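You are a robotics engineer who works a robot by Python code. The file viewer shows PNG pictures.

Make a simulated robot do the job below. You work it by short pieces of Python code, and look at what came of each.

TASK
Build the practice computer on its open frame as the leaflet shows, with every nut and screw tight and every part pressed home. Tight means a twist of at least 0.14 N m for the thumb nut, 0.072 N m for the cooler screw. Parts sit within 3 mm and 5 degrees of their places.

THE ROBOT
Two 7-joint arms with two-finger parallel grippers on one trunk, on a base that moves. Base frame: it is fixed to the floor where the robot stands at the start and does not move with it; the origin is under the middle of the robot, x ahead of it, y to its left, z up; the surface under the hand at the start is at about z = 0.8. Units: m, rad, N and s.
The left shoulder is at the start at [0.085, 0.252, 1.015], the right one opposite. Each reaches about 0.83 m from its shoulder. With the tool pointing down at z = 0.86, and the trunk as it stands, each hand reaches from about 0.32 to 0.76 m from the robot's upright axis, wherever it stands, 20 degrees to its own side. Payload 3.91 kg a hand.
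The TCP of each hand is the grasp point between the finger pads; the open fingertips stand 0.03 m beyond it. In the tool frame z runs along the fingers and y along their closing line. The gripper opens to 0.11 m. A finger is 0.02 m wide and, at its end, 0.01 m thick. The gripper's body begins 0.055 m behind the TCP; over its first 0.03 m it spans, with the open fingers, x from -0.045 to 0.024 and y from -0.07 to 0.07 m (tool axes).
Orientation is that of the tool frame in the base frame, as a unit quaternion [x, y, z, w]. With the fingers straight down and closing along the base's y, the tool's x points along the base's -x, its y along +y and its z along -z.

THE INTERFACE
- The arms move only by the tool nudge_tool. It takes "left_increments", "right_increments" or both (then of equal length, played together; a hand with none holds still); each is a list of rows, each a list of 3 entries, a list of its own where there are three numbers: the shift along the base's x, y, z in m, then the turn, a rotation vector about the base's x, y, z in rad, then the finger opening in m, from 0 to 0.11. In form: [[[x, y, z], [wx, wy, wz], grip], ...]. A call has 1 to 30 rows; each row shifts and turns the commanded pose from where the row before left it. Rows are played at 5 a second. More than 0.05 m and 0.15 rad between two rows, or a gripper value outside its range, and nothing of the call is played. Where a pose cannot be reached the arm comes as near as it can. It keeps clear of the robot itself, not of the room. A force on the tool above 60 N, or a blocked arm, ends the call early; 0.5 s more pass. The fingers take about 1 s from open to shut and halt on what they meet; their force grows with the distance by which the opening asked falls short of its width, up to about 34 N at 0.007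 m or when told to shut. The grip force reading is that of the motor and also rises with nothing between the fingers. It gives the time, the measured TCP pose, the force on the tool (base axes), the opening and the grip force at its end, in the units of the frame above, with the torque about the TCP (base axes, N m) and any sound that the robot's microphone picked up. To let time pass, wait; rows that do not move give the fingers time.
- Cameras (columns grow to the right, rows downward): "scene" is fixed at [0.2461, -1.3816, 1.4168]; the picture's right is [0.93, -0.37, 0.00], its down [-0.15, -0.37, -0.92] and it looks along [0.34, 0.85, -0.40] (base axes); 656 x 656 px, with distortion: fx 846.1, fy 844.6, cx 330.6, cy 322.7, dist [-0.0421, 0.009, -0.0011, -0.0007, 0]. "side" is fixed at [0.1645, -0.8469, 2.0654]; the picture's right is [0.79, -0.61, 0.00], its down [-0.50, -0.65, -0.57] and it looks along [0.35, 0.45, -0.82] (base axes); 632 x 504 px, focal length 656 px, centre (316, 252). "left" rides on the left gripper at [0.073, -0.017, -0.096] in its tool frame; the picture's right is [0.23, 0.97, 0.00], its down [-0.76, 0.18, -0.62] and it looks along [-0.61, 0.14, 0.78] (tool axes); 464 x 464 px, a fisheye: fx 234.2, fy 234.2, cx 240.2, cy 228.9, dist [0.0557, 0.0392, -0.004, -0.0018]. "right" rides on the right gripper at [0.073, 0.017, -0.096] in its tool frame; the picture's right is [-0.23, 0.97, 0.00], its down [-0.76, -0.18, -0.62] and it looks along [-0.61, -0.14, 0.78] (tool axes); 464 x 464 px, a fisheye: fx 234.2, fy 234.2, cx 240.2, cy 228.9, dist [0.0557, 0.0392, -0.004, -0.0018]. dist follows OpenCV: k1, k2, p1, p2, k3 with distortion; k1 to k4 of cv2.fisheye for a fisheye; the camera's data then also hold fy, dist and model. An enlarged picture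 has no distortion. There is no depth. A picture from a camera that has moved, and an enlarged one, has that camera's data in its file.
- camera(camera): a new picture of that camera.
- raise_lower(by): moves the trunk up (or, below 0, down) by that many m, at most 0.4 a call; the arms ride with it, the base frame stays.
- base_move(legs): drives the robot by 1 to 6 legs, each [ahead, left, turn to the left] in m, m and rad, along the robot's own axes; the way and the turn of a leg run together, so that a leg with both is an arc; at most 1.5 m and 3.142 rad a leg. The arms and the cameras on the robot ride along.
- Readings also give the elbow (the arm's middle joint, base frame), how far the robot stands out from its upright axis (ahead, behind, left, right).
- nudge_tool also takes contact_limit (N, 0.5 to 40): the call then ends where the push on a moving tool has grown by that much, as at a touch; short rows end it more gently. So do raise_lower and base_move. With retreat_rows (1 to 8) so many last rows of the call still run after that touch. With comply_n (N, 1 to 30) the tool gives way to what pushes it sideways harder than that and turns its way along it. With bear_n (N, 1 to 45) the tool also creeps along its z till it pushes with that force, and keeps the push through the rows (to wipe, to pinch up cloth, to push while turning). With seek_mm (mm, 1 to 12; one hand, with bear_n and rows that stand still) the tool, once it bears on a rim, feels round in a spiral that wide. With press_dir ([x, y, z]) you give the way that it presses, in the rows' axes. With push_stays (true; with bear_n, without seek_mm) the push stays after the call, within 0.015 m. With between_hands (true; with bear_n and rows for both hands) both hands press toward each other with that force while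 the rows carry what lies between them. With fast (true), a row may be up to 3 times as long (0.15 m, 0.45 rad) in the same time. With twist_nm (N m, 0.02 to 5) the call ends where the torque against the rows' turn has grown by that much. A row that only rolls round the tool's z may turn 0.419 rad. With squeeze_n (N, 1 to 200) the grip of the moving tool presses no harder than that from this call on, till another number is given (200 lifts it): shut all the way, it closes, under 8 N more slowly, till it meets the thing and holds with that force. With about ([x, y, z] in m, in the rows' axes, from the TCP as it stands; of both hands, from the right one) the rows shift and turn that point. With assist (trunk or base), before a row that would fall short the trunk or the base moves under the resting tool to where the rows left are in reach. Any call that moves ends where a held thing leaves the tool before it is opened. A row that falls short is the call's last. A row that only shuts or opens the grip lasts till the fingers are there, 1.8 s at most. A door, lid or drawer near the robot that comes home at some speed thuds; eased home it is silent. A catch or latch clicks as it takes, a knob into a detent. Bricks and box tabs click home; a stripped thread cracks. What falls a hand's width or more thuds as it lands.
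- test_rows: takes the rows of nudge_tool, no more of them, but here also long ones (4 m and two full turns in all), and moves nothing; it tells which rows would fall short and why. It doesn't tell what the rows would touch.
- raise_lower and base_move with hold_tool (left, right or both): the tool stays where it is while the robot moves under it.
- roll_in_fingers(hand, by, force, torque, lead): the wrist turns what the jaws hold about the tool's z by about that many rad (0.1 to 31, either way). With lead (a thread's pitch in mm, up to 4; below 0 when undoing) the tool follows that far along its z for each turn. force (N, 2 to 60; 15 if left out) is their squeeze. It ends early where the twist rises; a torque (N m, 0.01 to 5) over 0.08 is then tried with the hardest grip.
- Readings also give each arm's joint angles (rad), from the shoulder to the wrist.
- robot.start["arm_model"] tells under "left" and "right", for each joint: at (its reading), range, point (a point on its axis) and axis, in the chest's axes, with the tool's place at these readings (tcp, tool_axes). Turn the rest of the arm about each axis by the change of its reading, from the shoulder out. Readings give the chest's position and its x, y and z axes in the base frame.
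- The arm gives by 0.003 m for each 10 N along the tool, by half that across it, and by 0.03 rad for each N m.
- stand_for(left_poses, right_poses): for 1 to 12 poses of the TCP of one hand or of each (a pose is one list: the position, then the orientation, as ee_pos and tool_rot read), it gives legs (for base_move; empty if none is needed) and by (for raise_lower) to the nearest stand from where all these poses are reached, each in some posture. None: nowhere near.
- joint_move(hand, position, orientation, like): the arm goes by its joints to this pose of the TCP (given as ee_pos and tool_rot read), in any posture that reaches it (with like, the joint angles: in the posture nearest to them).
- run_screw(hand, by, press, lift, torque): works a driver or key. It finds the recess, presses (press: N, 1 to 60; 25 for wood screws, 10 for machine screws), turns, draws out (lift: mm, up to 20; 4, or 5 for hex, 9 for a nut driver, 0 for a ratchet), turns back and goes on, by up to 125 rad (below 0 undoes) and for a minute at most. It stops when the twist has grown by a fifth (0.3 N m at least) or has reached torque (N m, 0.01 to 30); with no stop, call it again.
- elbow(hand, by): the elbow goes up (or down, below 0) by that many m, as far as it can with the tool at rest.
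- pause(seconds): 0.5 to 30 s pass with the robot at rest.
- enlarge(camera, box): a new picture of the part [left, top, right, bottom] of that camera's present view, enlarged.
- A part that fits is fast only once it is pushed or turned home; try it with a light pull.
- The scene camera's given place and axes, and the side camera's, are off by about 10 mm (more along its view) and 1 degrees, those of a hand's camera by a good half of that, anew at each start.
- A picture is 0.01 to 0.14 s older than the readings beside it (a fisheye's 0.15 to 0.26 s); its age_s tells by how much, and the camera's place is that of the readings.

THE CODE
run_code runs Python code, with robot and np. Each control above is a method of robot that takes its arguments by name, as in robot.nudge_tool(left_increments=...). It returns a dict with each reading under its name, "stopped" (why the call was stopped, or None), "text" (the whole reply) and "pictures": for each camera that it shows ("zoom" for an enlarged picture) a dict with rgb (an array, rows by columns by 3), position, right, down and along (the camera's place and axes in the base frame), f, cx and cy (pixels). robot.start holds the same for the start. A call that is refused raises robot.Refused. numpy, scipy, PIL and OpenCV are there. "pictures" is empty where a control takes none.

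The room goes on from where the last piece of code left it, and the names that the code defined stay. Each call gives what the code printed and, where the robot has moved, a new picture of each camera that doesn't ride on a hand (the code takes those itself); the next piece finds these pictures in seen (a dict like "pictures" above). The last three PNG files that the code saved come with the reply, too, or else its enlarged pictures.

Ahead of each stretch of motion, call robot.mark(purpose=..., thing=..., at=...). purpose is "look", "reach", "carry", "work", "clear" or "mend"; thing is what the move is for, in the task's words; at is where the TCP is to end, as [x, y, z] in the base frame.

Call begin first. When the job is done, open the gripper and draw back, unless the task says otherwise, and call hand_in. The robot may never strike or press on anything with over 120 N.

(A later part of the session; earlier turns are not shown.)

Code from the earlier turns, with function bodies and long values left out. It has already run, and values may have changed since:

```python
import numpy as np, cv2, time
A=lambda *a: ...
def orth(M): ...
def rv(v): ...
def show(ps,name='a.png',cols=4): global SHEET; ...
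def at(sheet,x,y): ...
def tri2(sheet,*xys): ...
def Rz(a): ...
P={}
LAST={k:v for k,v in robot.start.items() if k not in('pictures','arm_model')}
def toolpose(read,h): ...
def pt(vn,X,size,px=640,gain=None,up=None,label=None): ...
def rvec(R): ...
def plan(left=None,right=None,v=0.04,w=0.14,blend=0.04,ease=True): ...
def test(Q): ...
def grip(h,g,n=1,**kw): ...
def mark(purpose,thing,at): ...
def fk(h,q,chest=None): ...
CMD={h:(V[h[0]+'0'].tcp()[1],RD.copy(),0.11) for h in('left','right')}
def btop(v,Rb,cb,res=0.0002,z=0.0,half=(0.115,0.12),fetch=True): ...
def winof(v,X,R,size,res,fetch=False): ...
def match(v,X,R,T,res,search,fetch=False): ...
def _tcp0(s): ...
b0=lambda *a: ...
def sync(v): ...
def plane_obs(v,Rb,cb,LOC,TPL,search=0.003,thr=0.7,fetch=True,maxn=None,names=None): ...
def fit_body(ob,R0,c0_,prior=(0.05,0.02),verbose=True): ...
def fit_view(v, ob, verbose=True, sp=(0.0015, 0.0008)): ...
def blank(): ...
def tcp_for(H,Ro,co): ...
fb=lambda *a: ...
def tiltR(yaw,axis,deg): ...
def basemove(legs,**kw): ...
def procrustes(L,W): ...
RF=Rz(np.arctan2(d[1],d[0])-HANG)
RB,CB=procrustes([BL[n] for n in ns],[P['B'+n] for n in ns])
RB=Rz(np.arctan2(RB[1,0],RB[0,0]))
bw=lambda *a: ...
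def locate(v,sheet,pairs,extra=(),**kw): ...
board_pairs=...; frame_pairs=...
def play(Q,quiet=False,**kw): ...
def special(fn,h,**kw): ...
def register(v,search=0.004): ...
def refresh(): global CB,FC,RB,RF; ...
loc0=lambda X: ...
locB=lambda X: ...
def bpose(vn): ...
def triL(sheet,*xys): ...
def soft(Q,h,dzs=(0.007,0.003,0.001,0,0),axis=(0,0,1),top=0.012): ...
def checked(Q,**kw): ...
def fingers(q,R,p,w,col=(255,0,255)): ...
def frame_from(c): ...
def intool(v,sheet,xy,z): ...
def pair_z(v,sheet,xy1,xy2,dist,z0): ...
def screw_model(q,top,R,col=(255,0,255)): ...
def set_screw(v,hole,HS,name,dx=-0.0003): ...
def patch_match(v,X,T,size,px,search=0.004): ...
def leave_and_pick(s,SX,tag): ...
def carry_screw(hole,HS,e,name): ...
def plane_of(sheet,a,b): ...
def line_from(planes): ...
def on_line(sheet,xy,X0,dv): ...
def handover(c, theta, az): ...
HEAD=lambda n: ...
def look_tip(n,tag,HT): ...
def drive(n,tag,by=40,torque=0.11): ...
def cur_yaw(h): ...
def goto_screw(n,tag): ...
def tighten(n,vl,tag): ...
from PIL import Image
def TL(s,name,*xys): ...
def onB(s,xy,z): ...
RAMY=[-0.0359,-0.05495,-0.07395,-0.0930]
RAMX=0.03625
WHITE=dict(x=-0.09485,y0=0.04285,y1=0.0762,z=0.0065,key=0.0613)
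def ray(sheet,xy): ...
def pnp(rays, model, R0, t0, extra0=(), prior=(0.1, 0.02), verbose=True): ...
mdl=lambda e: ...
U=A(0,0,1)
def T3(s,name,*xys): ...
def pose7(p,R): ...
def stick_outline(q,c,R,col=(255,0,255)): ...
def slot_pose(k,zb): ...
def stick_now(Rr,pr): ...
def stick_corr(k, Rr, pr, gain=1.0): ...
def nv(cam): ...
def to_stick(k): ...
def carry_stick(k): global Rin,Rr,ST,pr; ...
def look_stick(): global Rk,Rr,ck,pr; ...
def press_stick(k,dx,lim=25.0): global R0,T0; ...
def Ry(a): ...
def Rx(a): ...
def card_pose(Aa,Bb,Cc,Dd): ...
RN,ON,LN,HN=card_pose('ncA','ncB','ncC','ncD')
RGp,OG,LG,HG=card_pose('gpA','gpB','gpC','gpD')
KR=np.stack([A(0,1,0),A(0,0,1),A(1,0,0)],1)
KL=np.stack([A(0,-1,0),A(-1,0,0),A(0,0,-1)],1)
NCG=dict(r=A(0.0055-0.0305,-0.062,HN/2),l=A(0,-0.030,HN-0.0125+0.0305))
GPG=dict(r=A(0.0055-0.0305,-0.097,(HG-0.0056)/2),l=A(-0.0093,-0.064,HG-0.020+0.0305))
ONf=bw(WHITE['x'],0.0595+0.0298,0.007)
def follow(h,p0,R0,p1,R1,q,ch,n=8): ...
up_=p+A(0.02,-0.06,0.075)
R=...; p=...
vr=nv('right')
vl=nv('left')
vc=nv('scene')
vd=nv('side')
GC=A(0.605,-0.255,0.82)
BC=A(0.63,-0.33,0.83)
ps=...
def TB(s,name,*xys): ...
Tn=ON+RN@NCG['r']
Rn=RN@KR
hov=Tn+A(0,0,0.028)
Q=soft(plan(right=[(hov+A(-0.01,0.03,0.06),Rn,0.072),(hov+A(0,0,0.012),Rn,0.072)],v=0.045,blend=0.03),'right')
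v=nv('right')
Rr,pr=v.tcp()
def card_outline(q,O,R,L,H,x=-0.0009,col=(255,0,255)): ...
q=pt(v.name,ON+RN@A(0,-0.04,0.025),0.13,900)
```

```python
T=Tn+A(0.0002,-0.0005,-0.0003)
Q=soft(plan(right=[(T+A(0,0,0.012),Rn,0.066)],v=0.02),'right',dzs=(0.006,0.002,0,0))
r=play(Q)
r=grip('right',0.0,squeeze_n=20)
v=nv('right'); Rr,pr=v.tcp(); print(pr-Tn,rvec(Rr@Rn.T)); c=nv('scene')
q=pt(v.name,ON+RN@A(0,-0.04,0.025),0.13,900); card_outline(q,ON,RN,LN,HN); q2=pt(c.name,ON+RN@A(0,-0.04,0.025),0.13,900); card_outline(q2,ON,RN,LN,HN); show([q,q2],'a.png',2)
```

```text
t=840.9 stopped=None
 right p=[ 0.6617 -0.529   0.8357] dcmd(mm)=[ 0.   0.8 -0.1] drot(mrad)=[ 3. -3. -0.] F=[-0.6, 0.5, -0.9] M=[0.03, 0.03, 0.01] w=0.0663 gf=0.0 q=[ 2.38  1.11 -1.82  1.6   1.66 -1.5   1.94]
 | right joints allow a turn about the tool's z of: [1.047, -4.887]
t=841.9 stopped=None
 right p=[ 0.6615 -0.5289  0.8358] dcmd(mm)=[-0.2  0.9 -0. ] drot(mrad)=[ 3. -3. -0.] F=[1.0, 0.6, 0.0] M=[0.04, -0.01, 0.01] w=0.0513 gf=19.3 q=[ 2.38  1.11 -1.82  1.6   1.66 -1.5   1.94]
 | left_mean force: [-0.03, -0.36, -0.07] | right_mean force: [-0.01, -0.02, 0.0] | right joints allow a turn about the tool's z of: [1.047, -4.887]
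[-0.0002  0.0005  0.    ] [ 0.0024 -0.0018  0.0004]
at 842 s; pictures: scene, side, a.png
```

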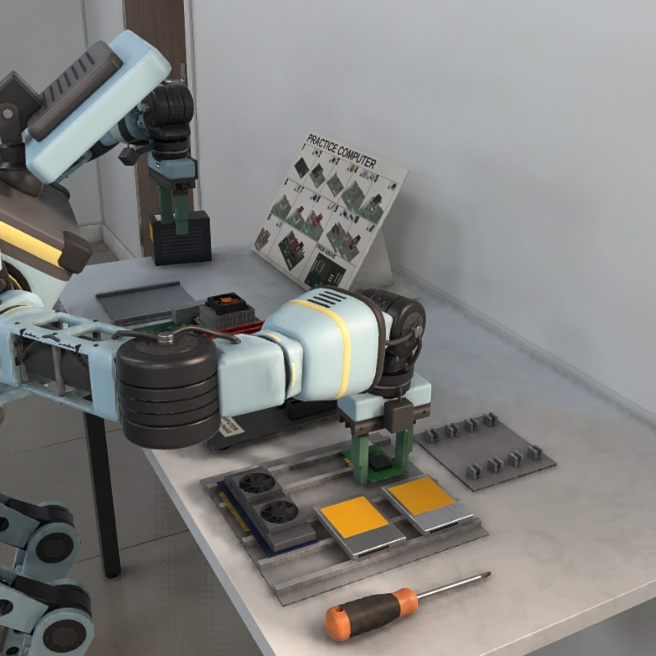

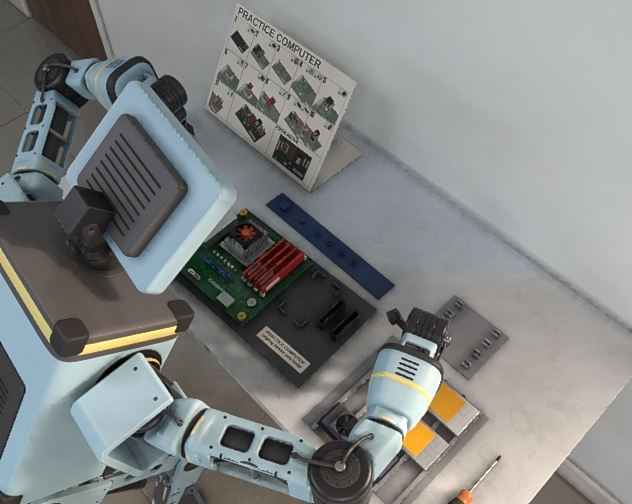

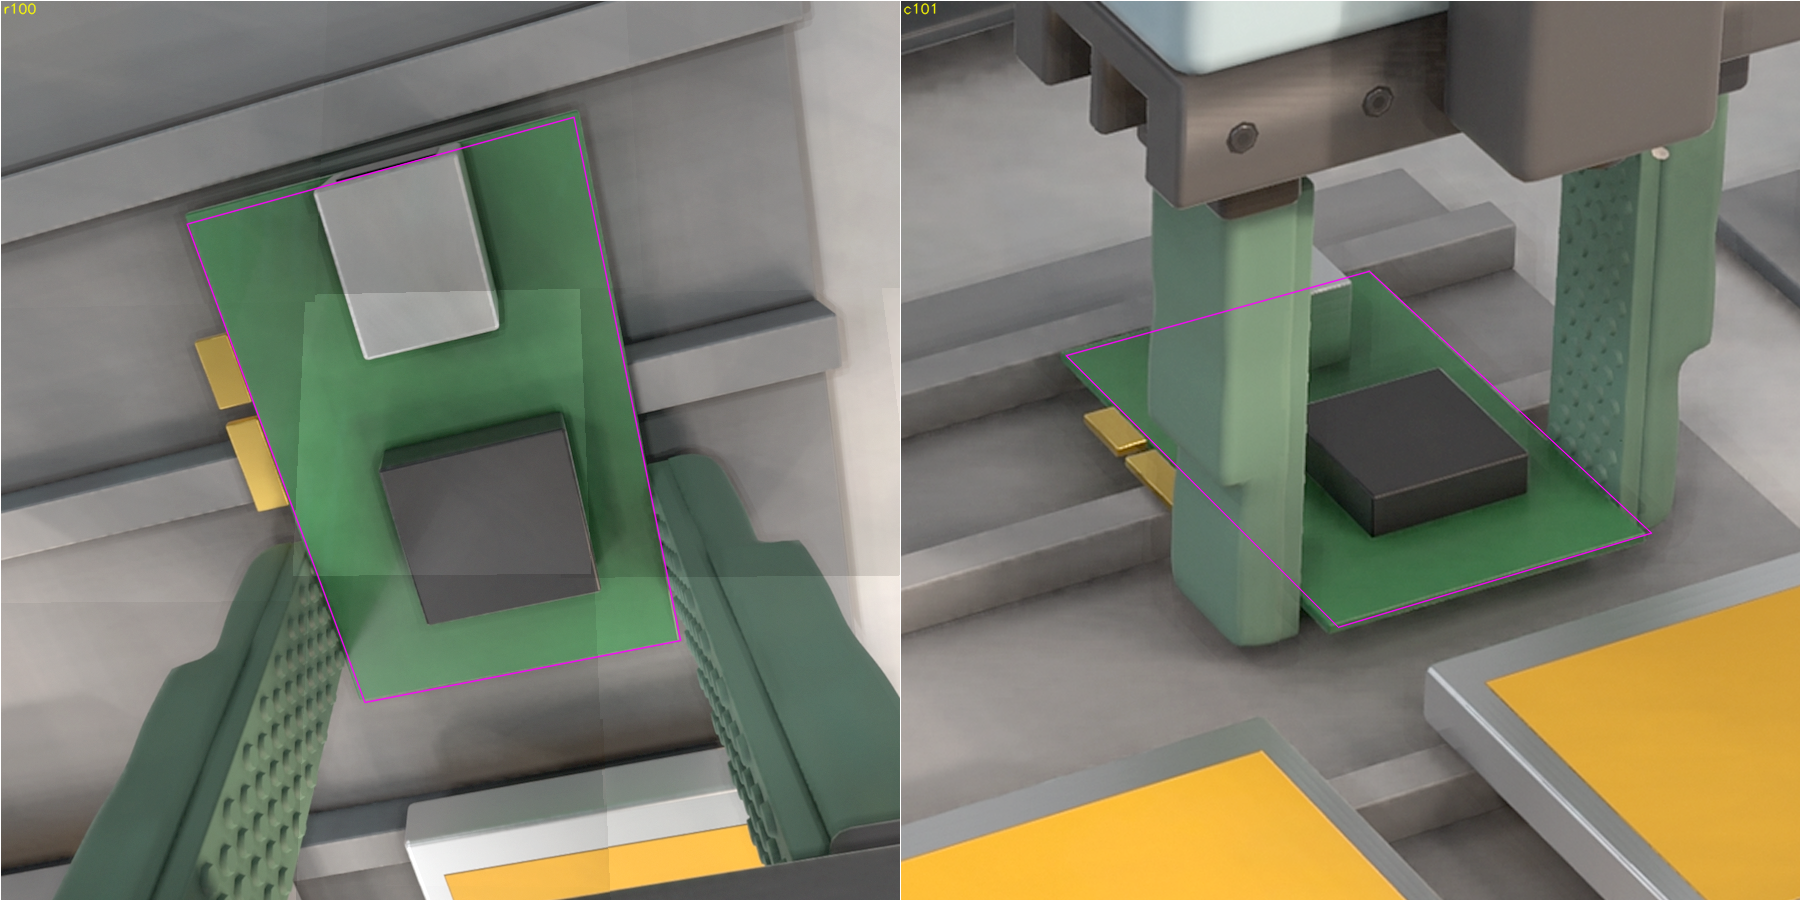

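```python
LN,HN=0.080,0.052
NCG['l']=A(0,-0.026,HN-0.012+0.0305)
Rh=Rz(np.radians(72))@Ry(np.radians(45)); ch_=A(0.58,-0.195,0.965); Oh=ch_-Rh@A(0,-0.045,0.03)
pRh,RRh=Oh+Rh@NCG['r'],Rh@KR; pLh,RLh=Oh+Rh@NCG['l'],Rh@KL
preL=pLh-0.04*RLh[:,2]
print(pRh,pLh,preL)
p,R,_=CMD['right']
QR=plan(right=[(p+A(0,0,0.015),R,0.0),(p+A(0,0.005,0.07),R,0.0),(pRh,RRh,0.0)],v=0.04,w=0.13,blend=0.03)['right']
QL=plan(left=[(preL,RLh,0.03)],v=0.04,w=0.14)['left']
print(len(QR),len(QL))
def join(QL,QR,hold=3):
    n=max(len(QL),len(QR))
    return {'left':[CMD['left']]*(n-len(QL))+QL+[QL[-1]]*hold,'right':QR+[QR[-1]]*(n-len(QR)+hold)}
Q=join(QL,QR)
print(test(Q)['text'][:600])
# also test the final approach
Q2={'left':Q['left']+[(pLh,RLh,0.03)],'right':Q['right']+[Q['right'][-1]]}
print(len(Q2['left'])); print(test(Q2)['text'][:600]); blank()
```

```text
[ 0.5898 -0.2199  0.9797] [ 0.5708 -0.1619  0.9936] [ 0.5795 -0.135   1.0219]
14 21
test 24 rows: every row is in reach
every row is in reach
25
test 25 rows: every row is in reach
every row is in reach
at 842 s; pictures: scene, side, z.png
```

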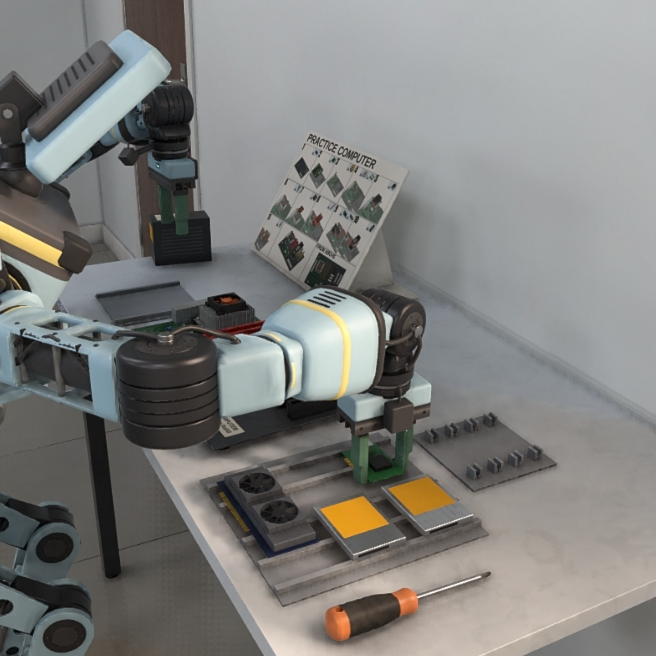

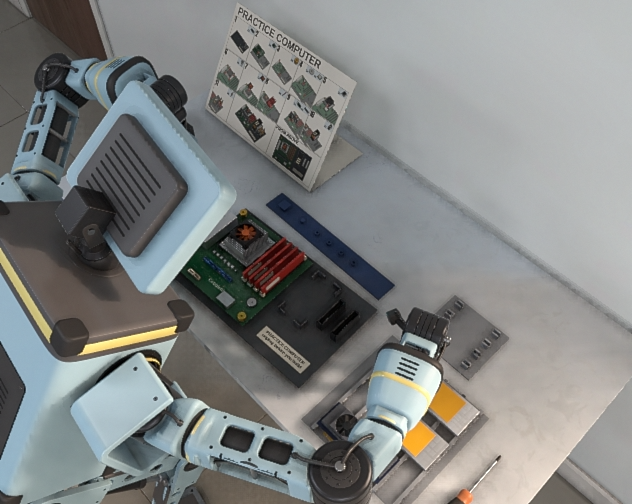

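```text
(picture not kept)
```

```python
QR=plan(right=[(p+A(0,0,0.015),R,0.0),(p+A(0,0.005,0.07),R,0.0),(pRh,RRh,0.0)],v=0.027,w=0.10,blend=0.03)['right']
Q=join(QL,QR); print(len(QR),len(Q['left']))
mark('carry','network card',pRh)
r=checked(Q)
vr=nv('right'); vl=nv('left')
for v in (vr,vl):
    try: fit_view(v,board_pairs(v)+frame_pairs(v))
    except Exception as e: print(v.name,e)
Rr,pr=vr.tcp(); Rl,pl=vl.tcp()
Rc=Rr@KR.T; Oc=pr-Rc@(NCG['r']+A(0,-0.0005,0.0002))
ps=[pt(n,Oc+Rc@A(0,-0.04,0.025),0.11,900) for n in (vr.name,vl.name)]
for q in ps: card_outline(q,Oc,Rc,LN,HN)
show(ps,'a.png',2)
```

```text
18 24
test 24 rows: every row is in reach
t=846.8 stopped=None
 left p=[ 0.5799 -0.1346  1.0212] dcmd(mm)=[ 0.4  0.4 -0.7] drot(mrad)=[-0. -0. -1.] F=[-0.1, 0.3, 0.3] M=[0.02, 0.01, -0.01] w=0.0303 gf=0.1 q=[ 2.66  0.46 -1.78  1.7  -0.56  0.96  0.67]
 right p=[ 0.5911 -0.2188  0.9805] dcmd(mm)=[1.3 1.1 0.8] drot(mrad)=[-5. 10. -2.] F=[0.0, -0.8, 0.1] M=[-0.01, -0.01, 0.01] w=0.0513 gf=18.8 q=[ 2.39  0.97 -1.49  2.14  1.87 -0.94  1.49]
 | left_mean force: [-0.06, -0.24, 0.28] | right_mean force: [0.0, 0.03, -0.36] | left joints allow a turn about the tool's z of: [4.014, -2.618] | right joints allow a turn about the tool's z of: [1.571, -4.538]
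r102 n 29 median mm 0.05 out 0 delta [ 2.3 -0.8 -0.3 -0.5 -1.  -0.5] tcp [ 0.5909 -0.2196  0.9801] err vs cmd [1.13 0.28 0.37] [-0.6  7.5 -1.4]
l103 n 28 median mm 0.04 out 0 delta [ 0.6  0.3 -0.4 -0.5 -0.8  0.8] tcp [ 0.5788 -0.136   1.0214] err vs cmd [-0.75 -1.03 -0.53] [ 0.3  1.  -2.2]
at 847 s; pictures: scene, side, a.png
```

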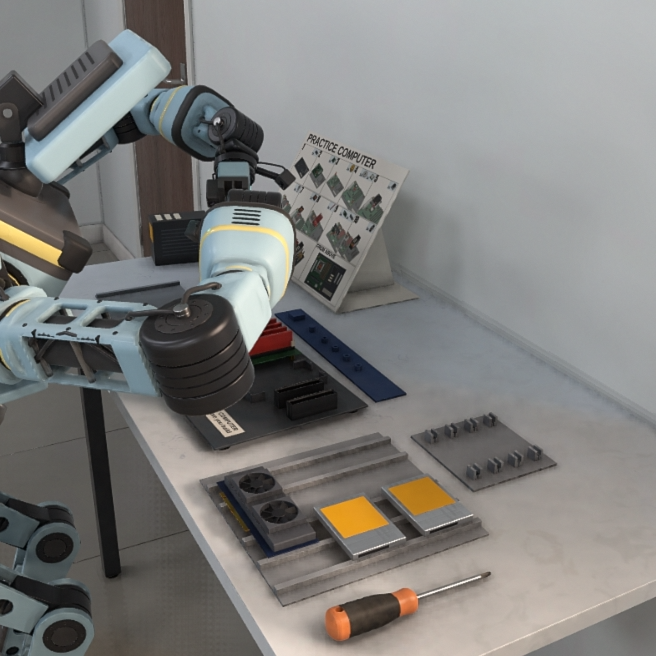

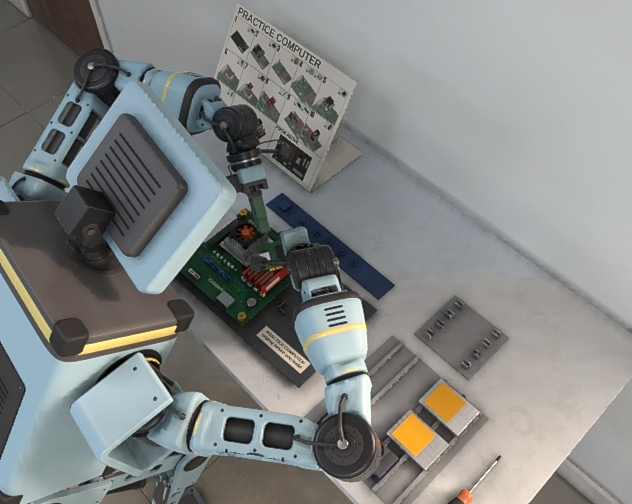

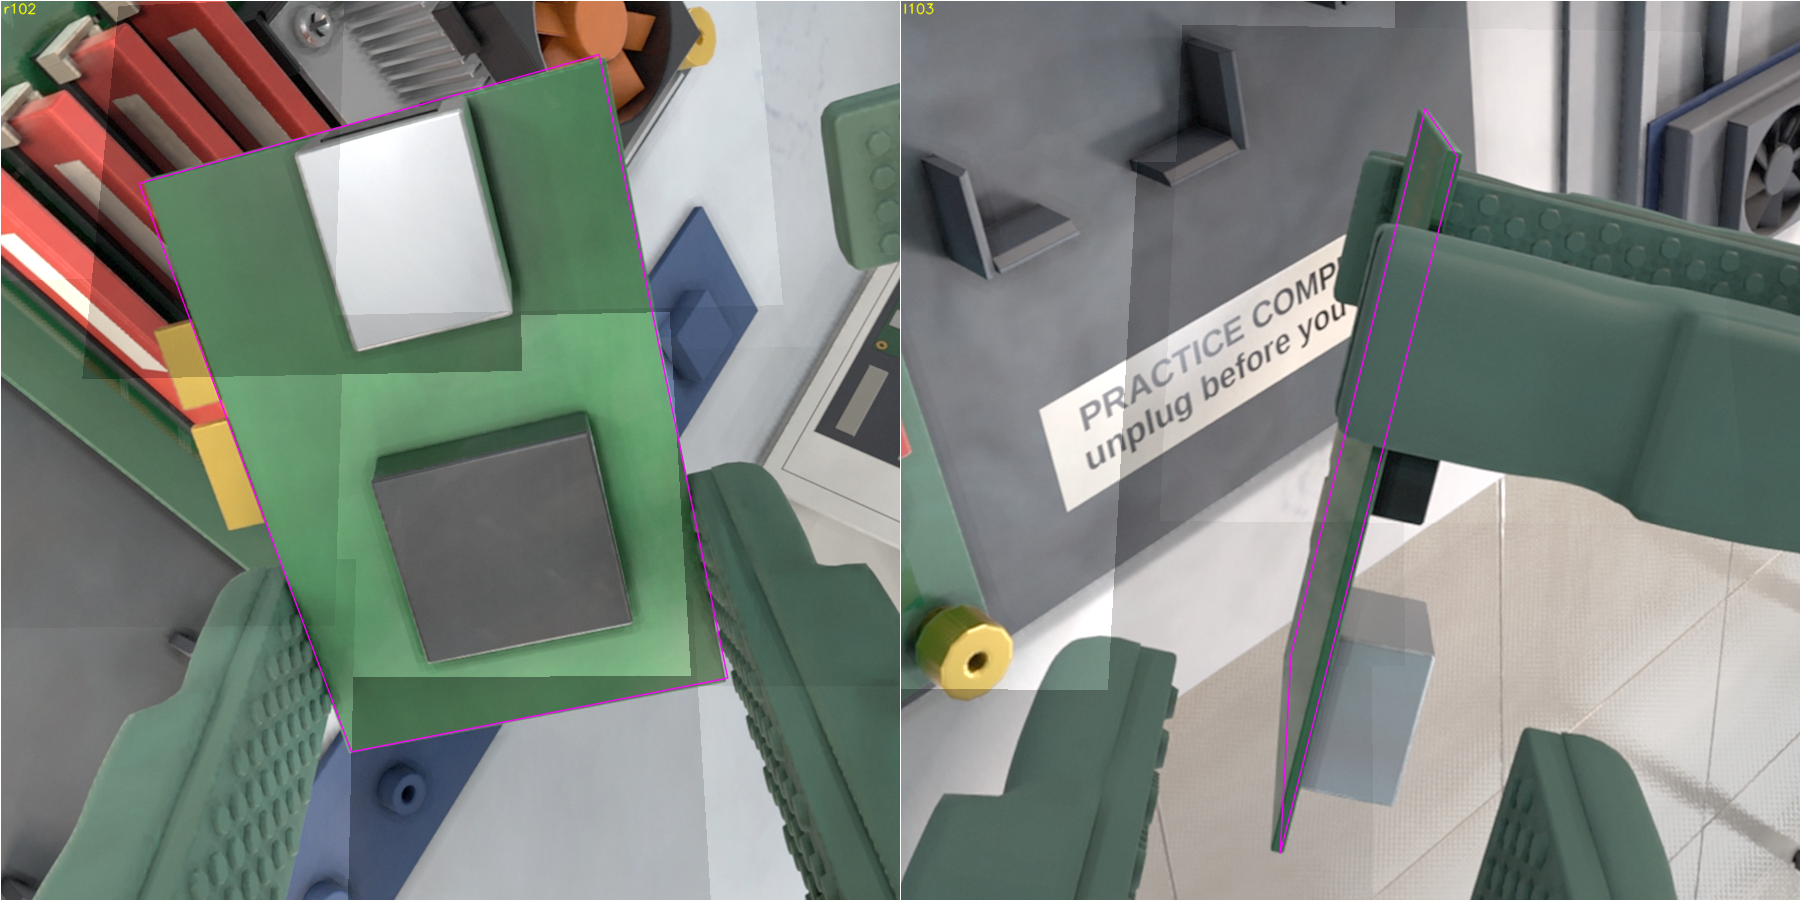

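```python
pL,RL_,_=CMD['left']
Tl=Oc+Rc@NCG['l']; Rt=Rc@KL
Tc=pL+(Tl-pl); Rcmd=Rt@Rl.T@RL_
mark('reach','network card',Tl)
Q=soft(plan(left=[(Tc-0.012*Rt[:,2],Rcmd,0.018)],v=0.02),'left',dzs=(0.006,0.002,0,0,0),axis=-Rt[:,2])
r=play(Q)
def both_views():
    global vr,vl,Rr,pr,Rl,pl
    vr=nv('right'); vl=nv('left')
    for v in (vr,vl):
        try: fit_view(v,board_pairs(v)+frame_pairs(v))
        except Exception as e: print(v.name,e)
    Rr,pr=vr.tcp(); Rl,pl=vl.tcp()
both_views()
Rc=Rr@KR.T; Oc=pr-Rc@(NCG['r']+A(0,-0.0005,0.0002))
print('left tcp in card',np.round(Rc.T@(pl-Oc)*1000,1),np.round(rvec((Rc@KL).T@Rl)*1000,1))
ps=[pt(n,Oc+Rc@A(0,-0.04,0.025),0.11,900) for n in (vr.name,vl.name)]
for q in ps: card_outline(q,Oc,Rc,LN,HN)
show(ps,'a.png',2)
```

```text
t=848.3 stopped=None
 left p=[ 0.573  -0.1609  0.9943] dcmd(mm)=[ 0.7 -0.4 -0.2] drot(mrad)=[ 1. -7. -2.] F=[-0.2, 0.0, -0.1] M=[0.02, 0.02, 0.02] w=0.0183 gf=0.1 q=[ 2.63  0.4  -1.8   1.72 -0.59  0.88  0.7 ]
 | left_mean force: [-0.3, 0.19, -0.3] | right_mean force: [-0.26, -0.11, -0.36] | left joints allow a turn about the tool's z of: [4.014, -2.793]
r104 n 29 median mm 0.05 out 0 delta [ 2.2 -0.8 -0.3 -0.4 -1.  -0.6] tcp [ 0.5909 -0.2196  0.98  ] err vs cmd [1.13 0.29 0.35] [-0.7  7.5 -1.4]
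l105 n 23 median mm 0.05 out 0 delta [ 0.6  0.4 -0.4 -0.5 -0.9  0.7] tcp [ 0.5719 -0.1619  0.9945] err vs cmd [-0.43 -1.39  0.02] [ 1.8 -5.1 -2.9]
left tcp in card [ -0.6 -26.4  70.7] [3.3 3.2 4.2]
at 848 s; pictures: scene, side, a.png
```

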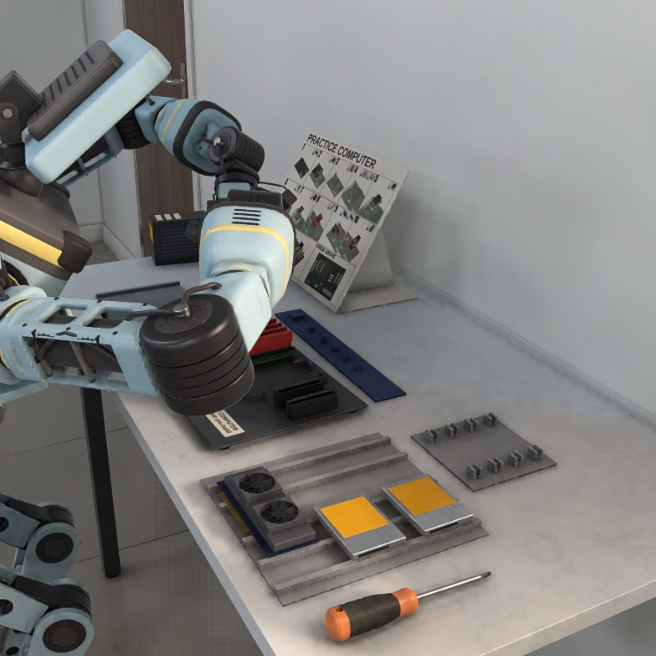

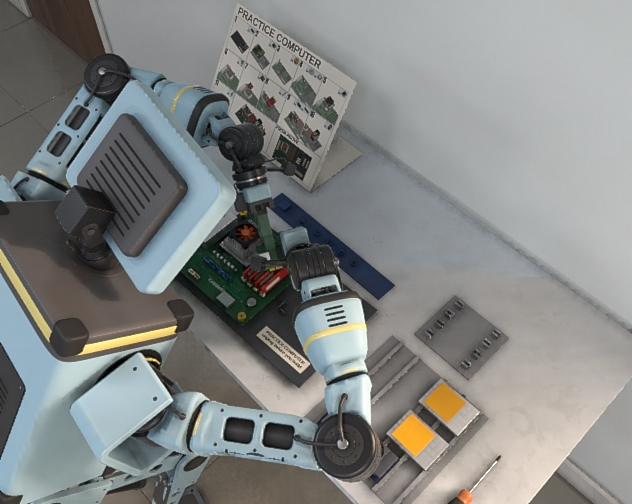

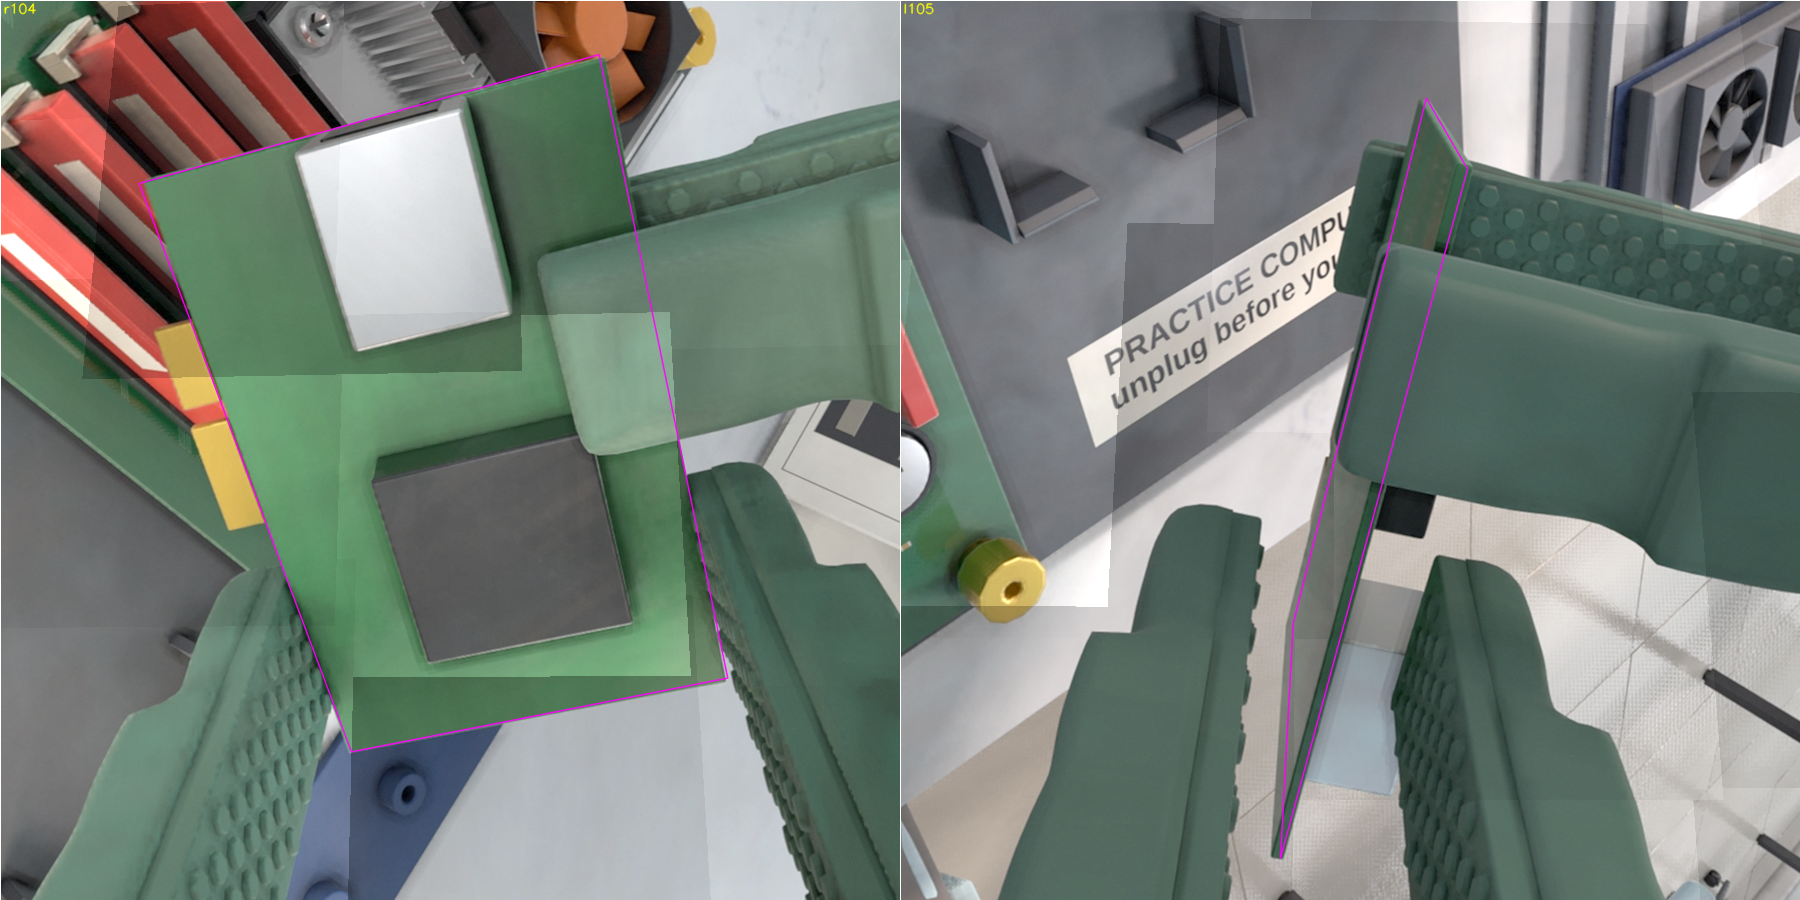

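```python
r=grip('left',0.0,squeeze_n=200)
if r['left_width']<0.003:
    mark('clear','network card',CMD['right'][0]-0.05*CMD['right'][1][:,2])
    r=grip('right',0.07)
both_views()
Rc=Rl@KL.T; Oc=pl-Rc@A(0,-0.0264,0.0707)
ps=[pt(n,Oc+Rc@A(0,-0.04,0.025),0.11,900) for n in (vr.name,vl.name)]
for q in ps: card_outline(q,Oc,Rc,LN,HN)
show(ps,'a.png',2)
```

```text
t=849.2 stopped=None
 left p=[ 0.5732 -0.1609  0.9944] dcmd(mm)=[ 0.9 -0.4 -0.1] drot(mrad)=[-0. -1. -4.] F=[-0.7, -0.2, 0.0] M=[-0.09, -0.1, -0.05] w=0.0005 gf=34.0 q=[ 2.63  0.4  -1.8   1.72 -0.59  0.89  0.7 ]
 | left_mean force: [0.0, 0.52, 0.31] | right_mean force: [-0.16, -0.15, -0.62] | left joints allow a turn about the tool's z of: [4.014, -2.793]
t=849.7 stopped=None
 right p=[ 0.5911 -0.2189  0.9804] dcmd(mm)=[1.3 1.  0.7] drot(mrad)=[ 1.  6. -1.] F=[-0.8, -0.4, -0.9] M=[0.0, 0.0, -0.02] w=0.0701 gf=0.0 q=[ 2.38  0.97 -1.49  2.14  1.87 -0.94  1.49]
 | left_mean force: [-0.16, 0.48, 0.08] | right_mean force: [0.37, 0.04, -0.23] | right joints allow a turn about the tool's z of: [1.571, -4.538]
r106 n 29 median mm 0.05 out 0 delta [ 2.1 -0.3 -0.4 -0.4 -1.  -0.6] tcp [ 0.5908 -0.2196  0.9799] err vs cmd [0.97 0.28 0.23] [ 2.   5.5 -1.1]
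l107 n 23 median mm 0.06 out 0 delta [-0.1  0.3  0.1 -0.3 -0.7  0.5] tcp [ 0.5723 -0.1618  0.9947] err vs cmd [-0.04 -1.32  0.17] [ 4.2  2.1 -3.5]
at 850 s; pictures: scene, side, a.png
```

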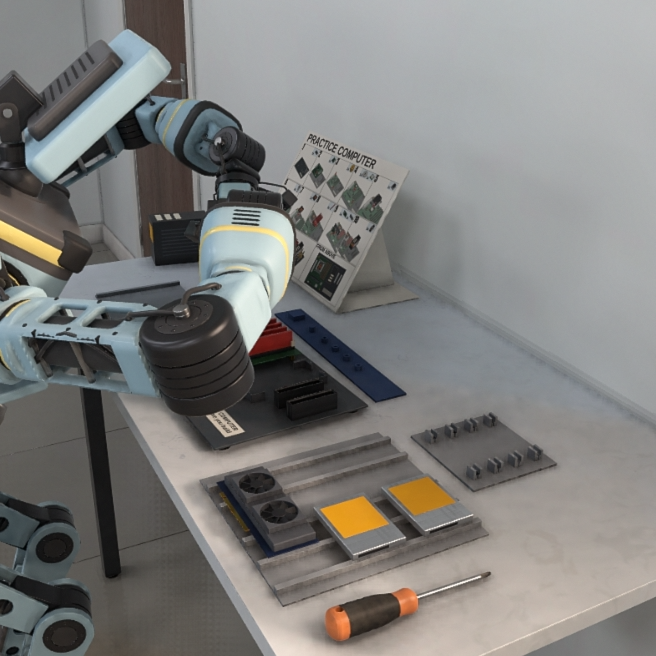

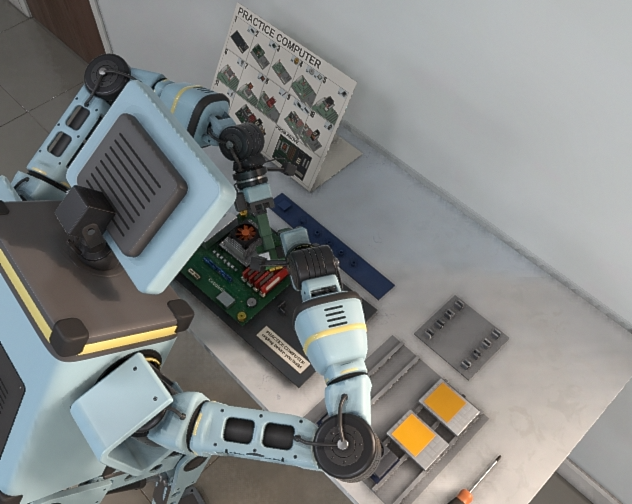

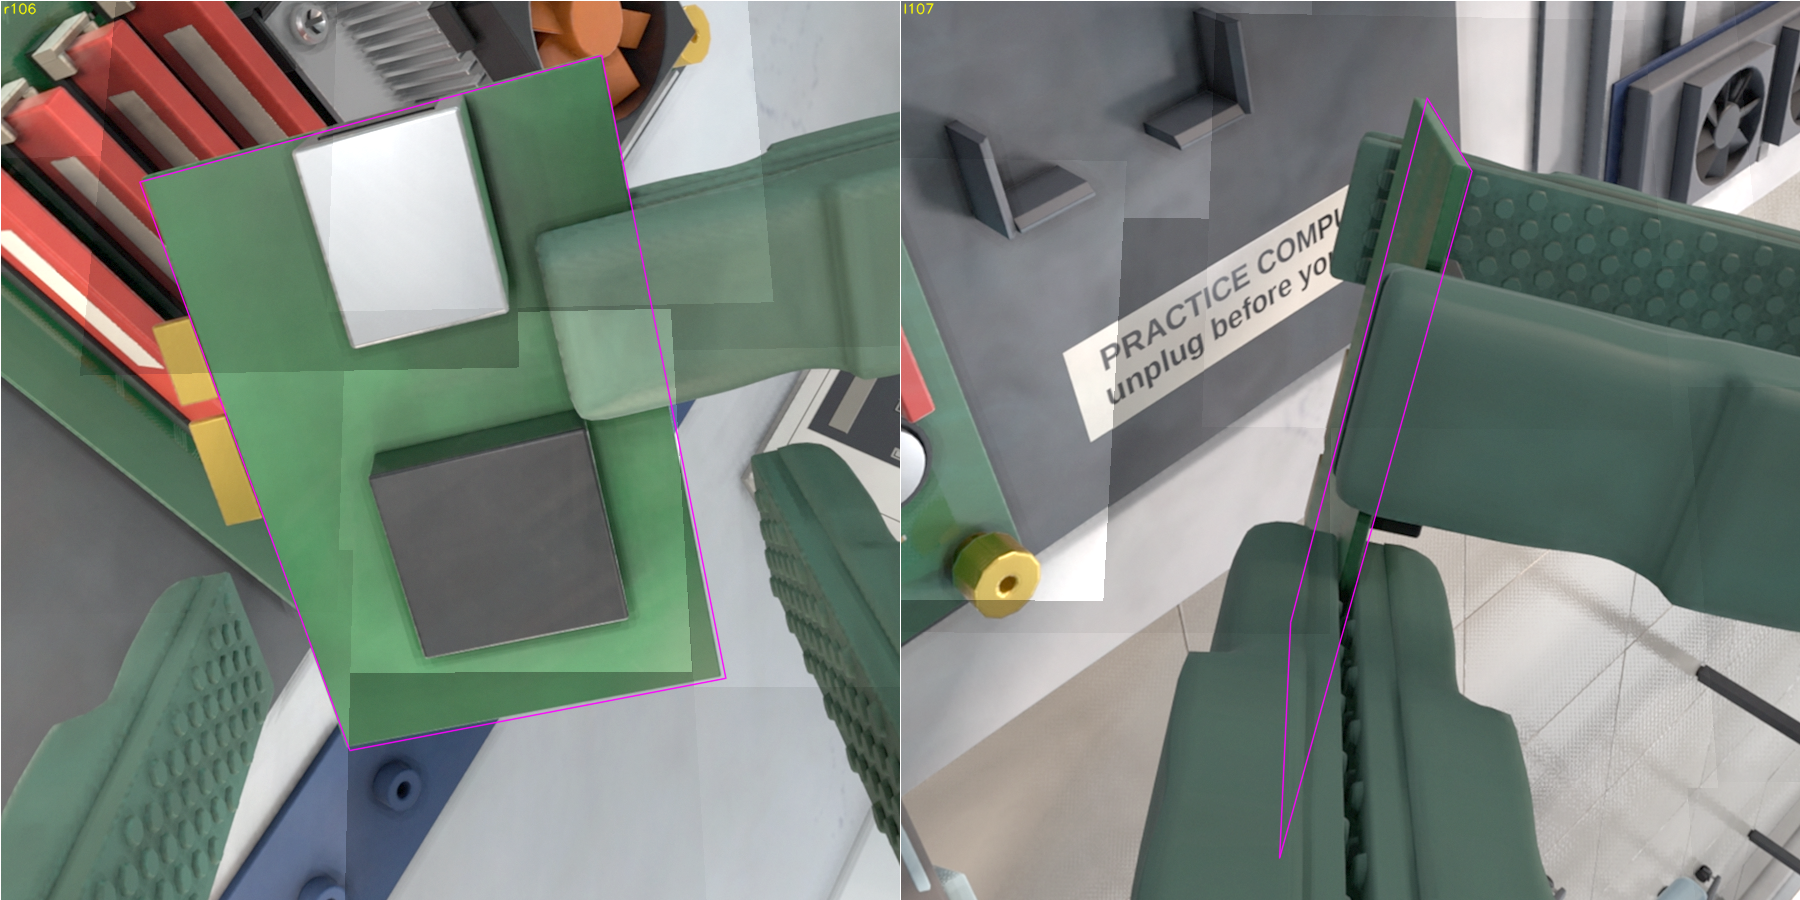

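```python
def onK(s,xy,O,R,x=-0.0008):
    q,u,w=at(s,*xy); X=q.onplane(u,w,O+R@A(x,0,0),R[:,0]); return np.round(R.T@(X-O)*1000,2)
for xy in [(143,178),(601,57),(722,676),(347,747),(153,325),(178,405),(190,424),(226,525)]: print(onK('a',xy,Oc,Rc))
NL=A(0,-0.0267,0.0709)
RLs=RB@KL
def card_tcp(Of,off,dz): return Of+RB@(off+A(0,0,dz))
pR,RR_,_=CMD['right']; pL,RL_,_=CMD['left']
Tg=OG+RGp@GPG['r']; Rg=RGp@KR
hovG=Tg+A(0,0,0.035)
QR=plan(right=[(pR-0.05*RR_[:,2],RR_,0.075),(hovG+A(0.03,0.06,0.08),Rg,0.09),(hovG+A(0,0,0.012),Rg,0.09)],v=0.04,w=0.14,blend=0.03)
QR=soft(QR,'right')['right']
hovL=card_tcp(ONf,NL,0.013)
QL=plan(left=[(hovL+A(0.01,-0.005,0.05),RLs,0.0),(hovL+A(0,0,0.012),RLs,0.0)],v=0.03,w=0.12,blend=0.025)
QL=soft(QL,'left',dzs=(0.007,0.003,0.001,0,0,0))['left']
print(len(QR),len(QL),hovL)
n=max(len(QR),len(QL)+4)
Q={'left':[CMD['left']]*4+QL+[QL[-1]]*(n-4-len(QL)),'right':QR+[QR[-1]]*(n-len(QR))}
print(test(Q)['text'][:600]); blank()
for p_,R_,g in QL: 
    Rc_=R_@KL.T; O_=p_-Rc_@NL; print(np.round(p_,3),'low',np.round(min((O_+Rc_@A(0,y,-0.005))[2] for y in (0,-0.08)),3))
```

```text
[-0.8   0.26  0.51]
[-0.8  -0.2  51.95]
[ -0.8  -79.69  51.62]
[ -0.8  -79.5   -0.21]
[ -0.8  -15.91  -4.54]
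[ -0.8  -26.07  -5.22]
[ -0.8  -28.75  -4.66]
[ -0.8  -42.84  -5.01]
20 20 [ 0.4433 -0.0446  0.9167]
test 24 rows: every row is in reach
every row is in reach
[ 0.568 -0.157  0.994] low 0.938
[ 0.56  -0.149  0.992] low 0.933
[ 0.549 -0.139  0.989] low 0.927
[ 0.539 -0.129  0.987] low 0.921
[ 0.528 -0.12   0.984] low 0.915
[ 0.518 -0.11   0.982] low 0.91
[ 0.508 -0.1    0.979] low 0.906
[ 0.497 -0.09   0.977] low 0.902
[ 0.487 -0.081  0.975] low 0.898
[ 0.476 -0.071  0.972] low 0.895
[ 0.466 -0.061  0.97 ] low 0.893
[ 0.454 -0.051  0.961] low 0.885
[ 0.446 -0.046  0.94 ] low 0.864
[ 0.443 -0.045  0.929] low 0.853
[ 0.443 -0.045  0.924] low 0.848
[ 0.443 -0.045  0.92 ] low 0.844
[ 0.443 -0.045  0.918] low 0.842
[ 0.443 -0.045  0.917] low 0.841
[ 0.443 -0.045  0.917] low 0.841
[ 0.443 -0.045  0.917] low 0.841
at 850 s; pictures: scene, side, z.png
```

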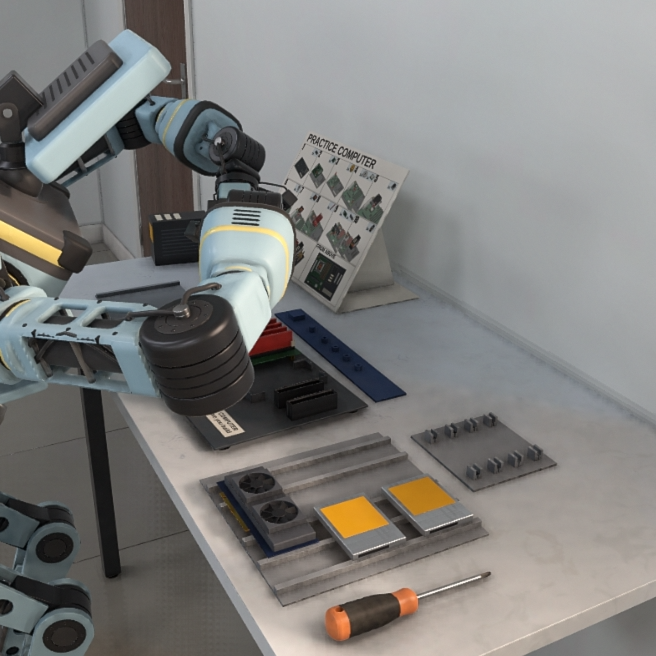

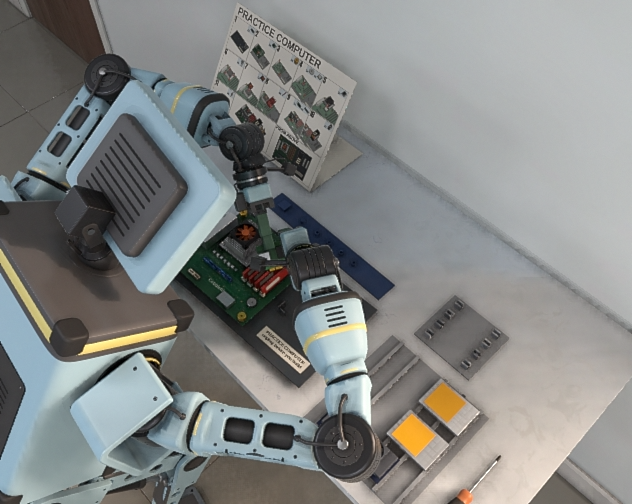

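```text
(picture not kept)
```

```python
mark('carry','network card',card_tcp(ONf,NL,0))
r=play(Q)
both_views()
KLn=Rx(-0.0065)@KL   # tool axes in the card frame
def card_now(off,K): 
    Rc=Rl@K.T; return pl-Rc@off,Rc
NL=A(0,-0.0264,0.0707)+A(0,0.0001,0.0002)
Oc,Rc=card_now(NL,KLn)
print('connector centre local',np.round((Oc+Rc@A(0,-0.0294,-0.005)-CB)@RB*1000,2),'rot',np.round(rvec(RB.T@Rc)*1000,1))
vc=nv('scene'); vd=nv('side')
ps=[pt(vl.name,Oc+Rc@A(0,-0.04,0.0),0.10,720),pt(vc.name,Oc+Rc@A(0,-0.03,0.0),0.10,720,gain=1.5)]
for q in ps: card_outline(q,Oc,Rc,LN,HN,x=0.0008); q.line([Oc+Rc@A(0.0008,y,z) for y,z in [(-0.0159,0),(-0.0159,-0.005),(-0.04285,-0.005),(-0.04285,0)]])
show(ps,'a.png',2)
```

```text
t=854.6 stopped=None
 left p=[ 0.4461 -0.0441  0.9174] dcmd(mm)=[2.8 0.5 0.7] drot(mrad)=[-3.  5. -2.] F=[-0.1, 1.6, -0.2] M=[0.01, -0.01, -0.01] w=0.0005 gf=33.5 q=[ 2.62  0.44 -1.64  2.28 -1.19  1.41  0.39]
 right p=[ 0.4926 -0.5757  0.8716] dcmd(mm)=[ 0.9 -1.   0.5] drot(mrad)=[-0.  0.  1.] F=[0.3, -0.5, -0.3] M=[0.0, 0.0, -0.01] w=0.0904 gf=0.0 q=[ 2.45  1.64 -1.68  2.12  1.64 -1.72  1.95]
 | left_mean force: [-0.03, 0.19, 0.16] | right_mean force: [0.13, 0.1, -0.13] | left joints allow a turn about the tool's z of: [3.491, -2.793] | right joints allow a turn about the tool's z of: [1.047, -4.887]
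r108 operands could not be broadcast together with shapes (0,) (3,) 
l109 n 27 median mm 0.05 out 0 delta [-0.2  0.1  0.  -0.7 -0.2 -0.2] tcp [ 0.4454 -0.0446  0.916 ] err vs cmd [ 2.13  0.02 -0.75] [-2.1  4.2 -1.1]
connector centre local [-93.09  59.56  14.24] rot [ 5.1  4.5 -1.2]
at 855 s; pictures: scene, side, a.png
```

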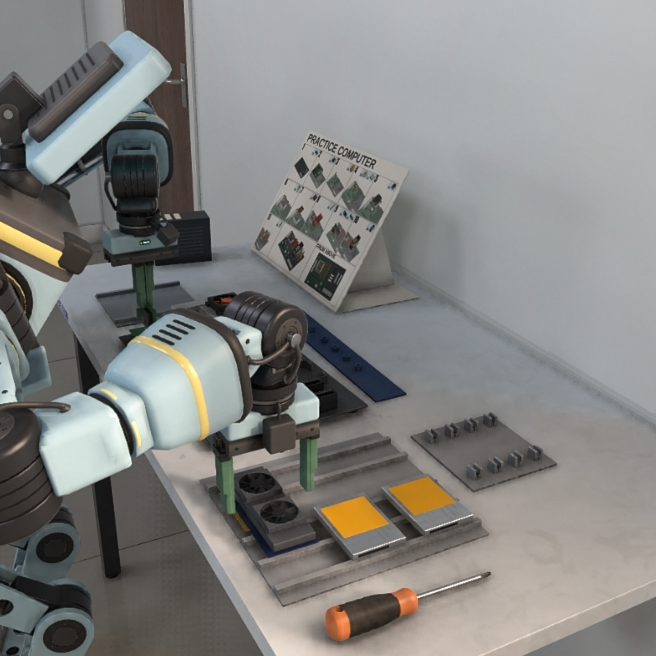

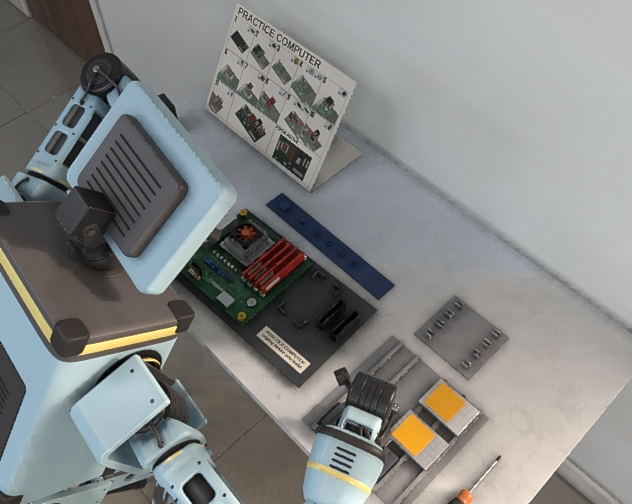

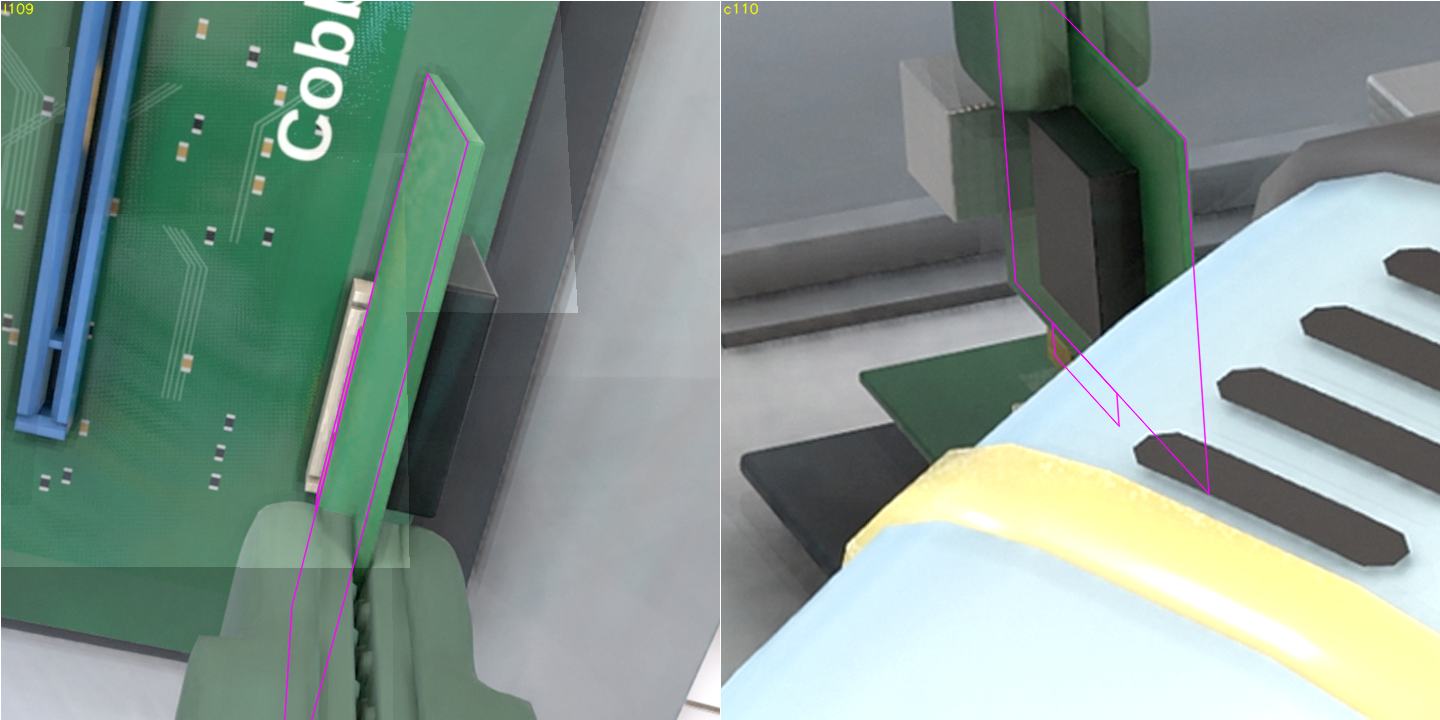

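```python
def card_corr(off,K,cy,slot,yc,gain=0.7,h='left'):
    # commanded pose that puts the connector's bottom centre at the slot's middle, local z=0
    Oc,Rc=card_now(off,K); p,R,g=CMD[h]
    dR=rv(rvec(RB@Rc.T)*gain); bot=Oc+Rc@A(0,cy,-0.005)
    return p+(bw(slot['x'],yc,0)+dR@(pl-bot)-pl),dR@R
def look_card(off,K,cy,L,H,y0,y1,size=0.07):
    global vl,Rl,pl,Oc,Rc
    vl=nv('left'); fit_view(vl,board_pairs(vl)+frame_pairs(vl)); Rl,pl=vl.tcp()
    Oc,Rc=card_now(off,K)
    print('connector centre local',np.round((Oc+Rc@A(0,cy,-0.005)-CB)@RB*1000,2),'rot',np.round(rvec(RB.T@Rc)*1000,1))
    vc=nv('scene')
    ps=[pt(vl.name,Oc+Rc@A(0,y1,0.0),size,720),pt(vc.name,Oc+Rc@A(0,cy,0.02),0.13,720,gain=1.5)]
    for q in ps: card_outline(q,Oc,Rc,L,H,x=0.0008); q.line([Oc+Rc@A(0.0008,y,z) for y,z in [(y0,0),(y0,-0.005),(y1,-0.005),(y1,0)]])
    show(ps,'a.png',2)
T0,R0=card_corr(NL,KLn,-0.0294,WHITE,0.0595)
T0=T0+RB@A(0.0004,0,0)
r=play({'left':[(T0+A(0,0,z),R0,0.0) for z in (0.012,0.0098,0.0085,0.0085,0.0085,0.0085)]})
look_card(NL,KLn,-0.0294,LN,HN,-0.0159,-0.04285)
```

```text
t=855.9 stopped=None
 left p=[ 0.4427 -0.0436  0.9103] dcmd(mm)=[ 1.   1.1 -0.7] drot(mrad)=[-1. -1. -1.] F=[0.1, 0.3, -1.1] M=[-0.01, 0.0, 0.03] w=0.0005 gf=33.5 q=[ 2.61  0.44 -1.65  2.3  -1.21  1.4   0.41]
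 | left_mean force: [0.2, 0.14, 0.37] | right_mean force: [-0.03, -0.19, -0.39] | left joints allow a turn about the tool's z of: [3.491, -2.618]
l112 n 27 median mm 0.05 out 0 delta [-0.4  0.   0.1 -0.9 -0.1  0.4] tcp [ 0.4425 -0.0437  0.9104] err vs cmd [ 0.84  1.   -0.56] [-1.5 -0.  -1.6]
connector centre local [-95.24  60.68   8.68] rot [ 1.5 -2.9 -0.8]
at 856 s; pictures: scene, side, a.png
```

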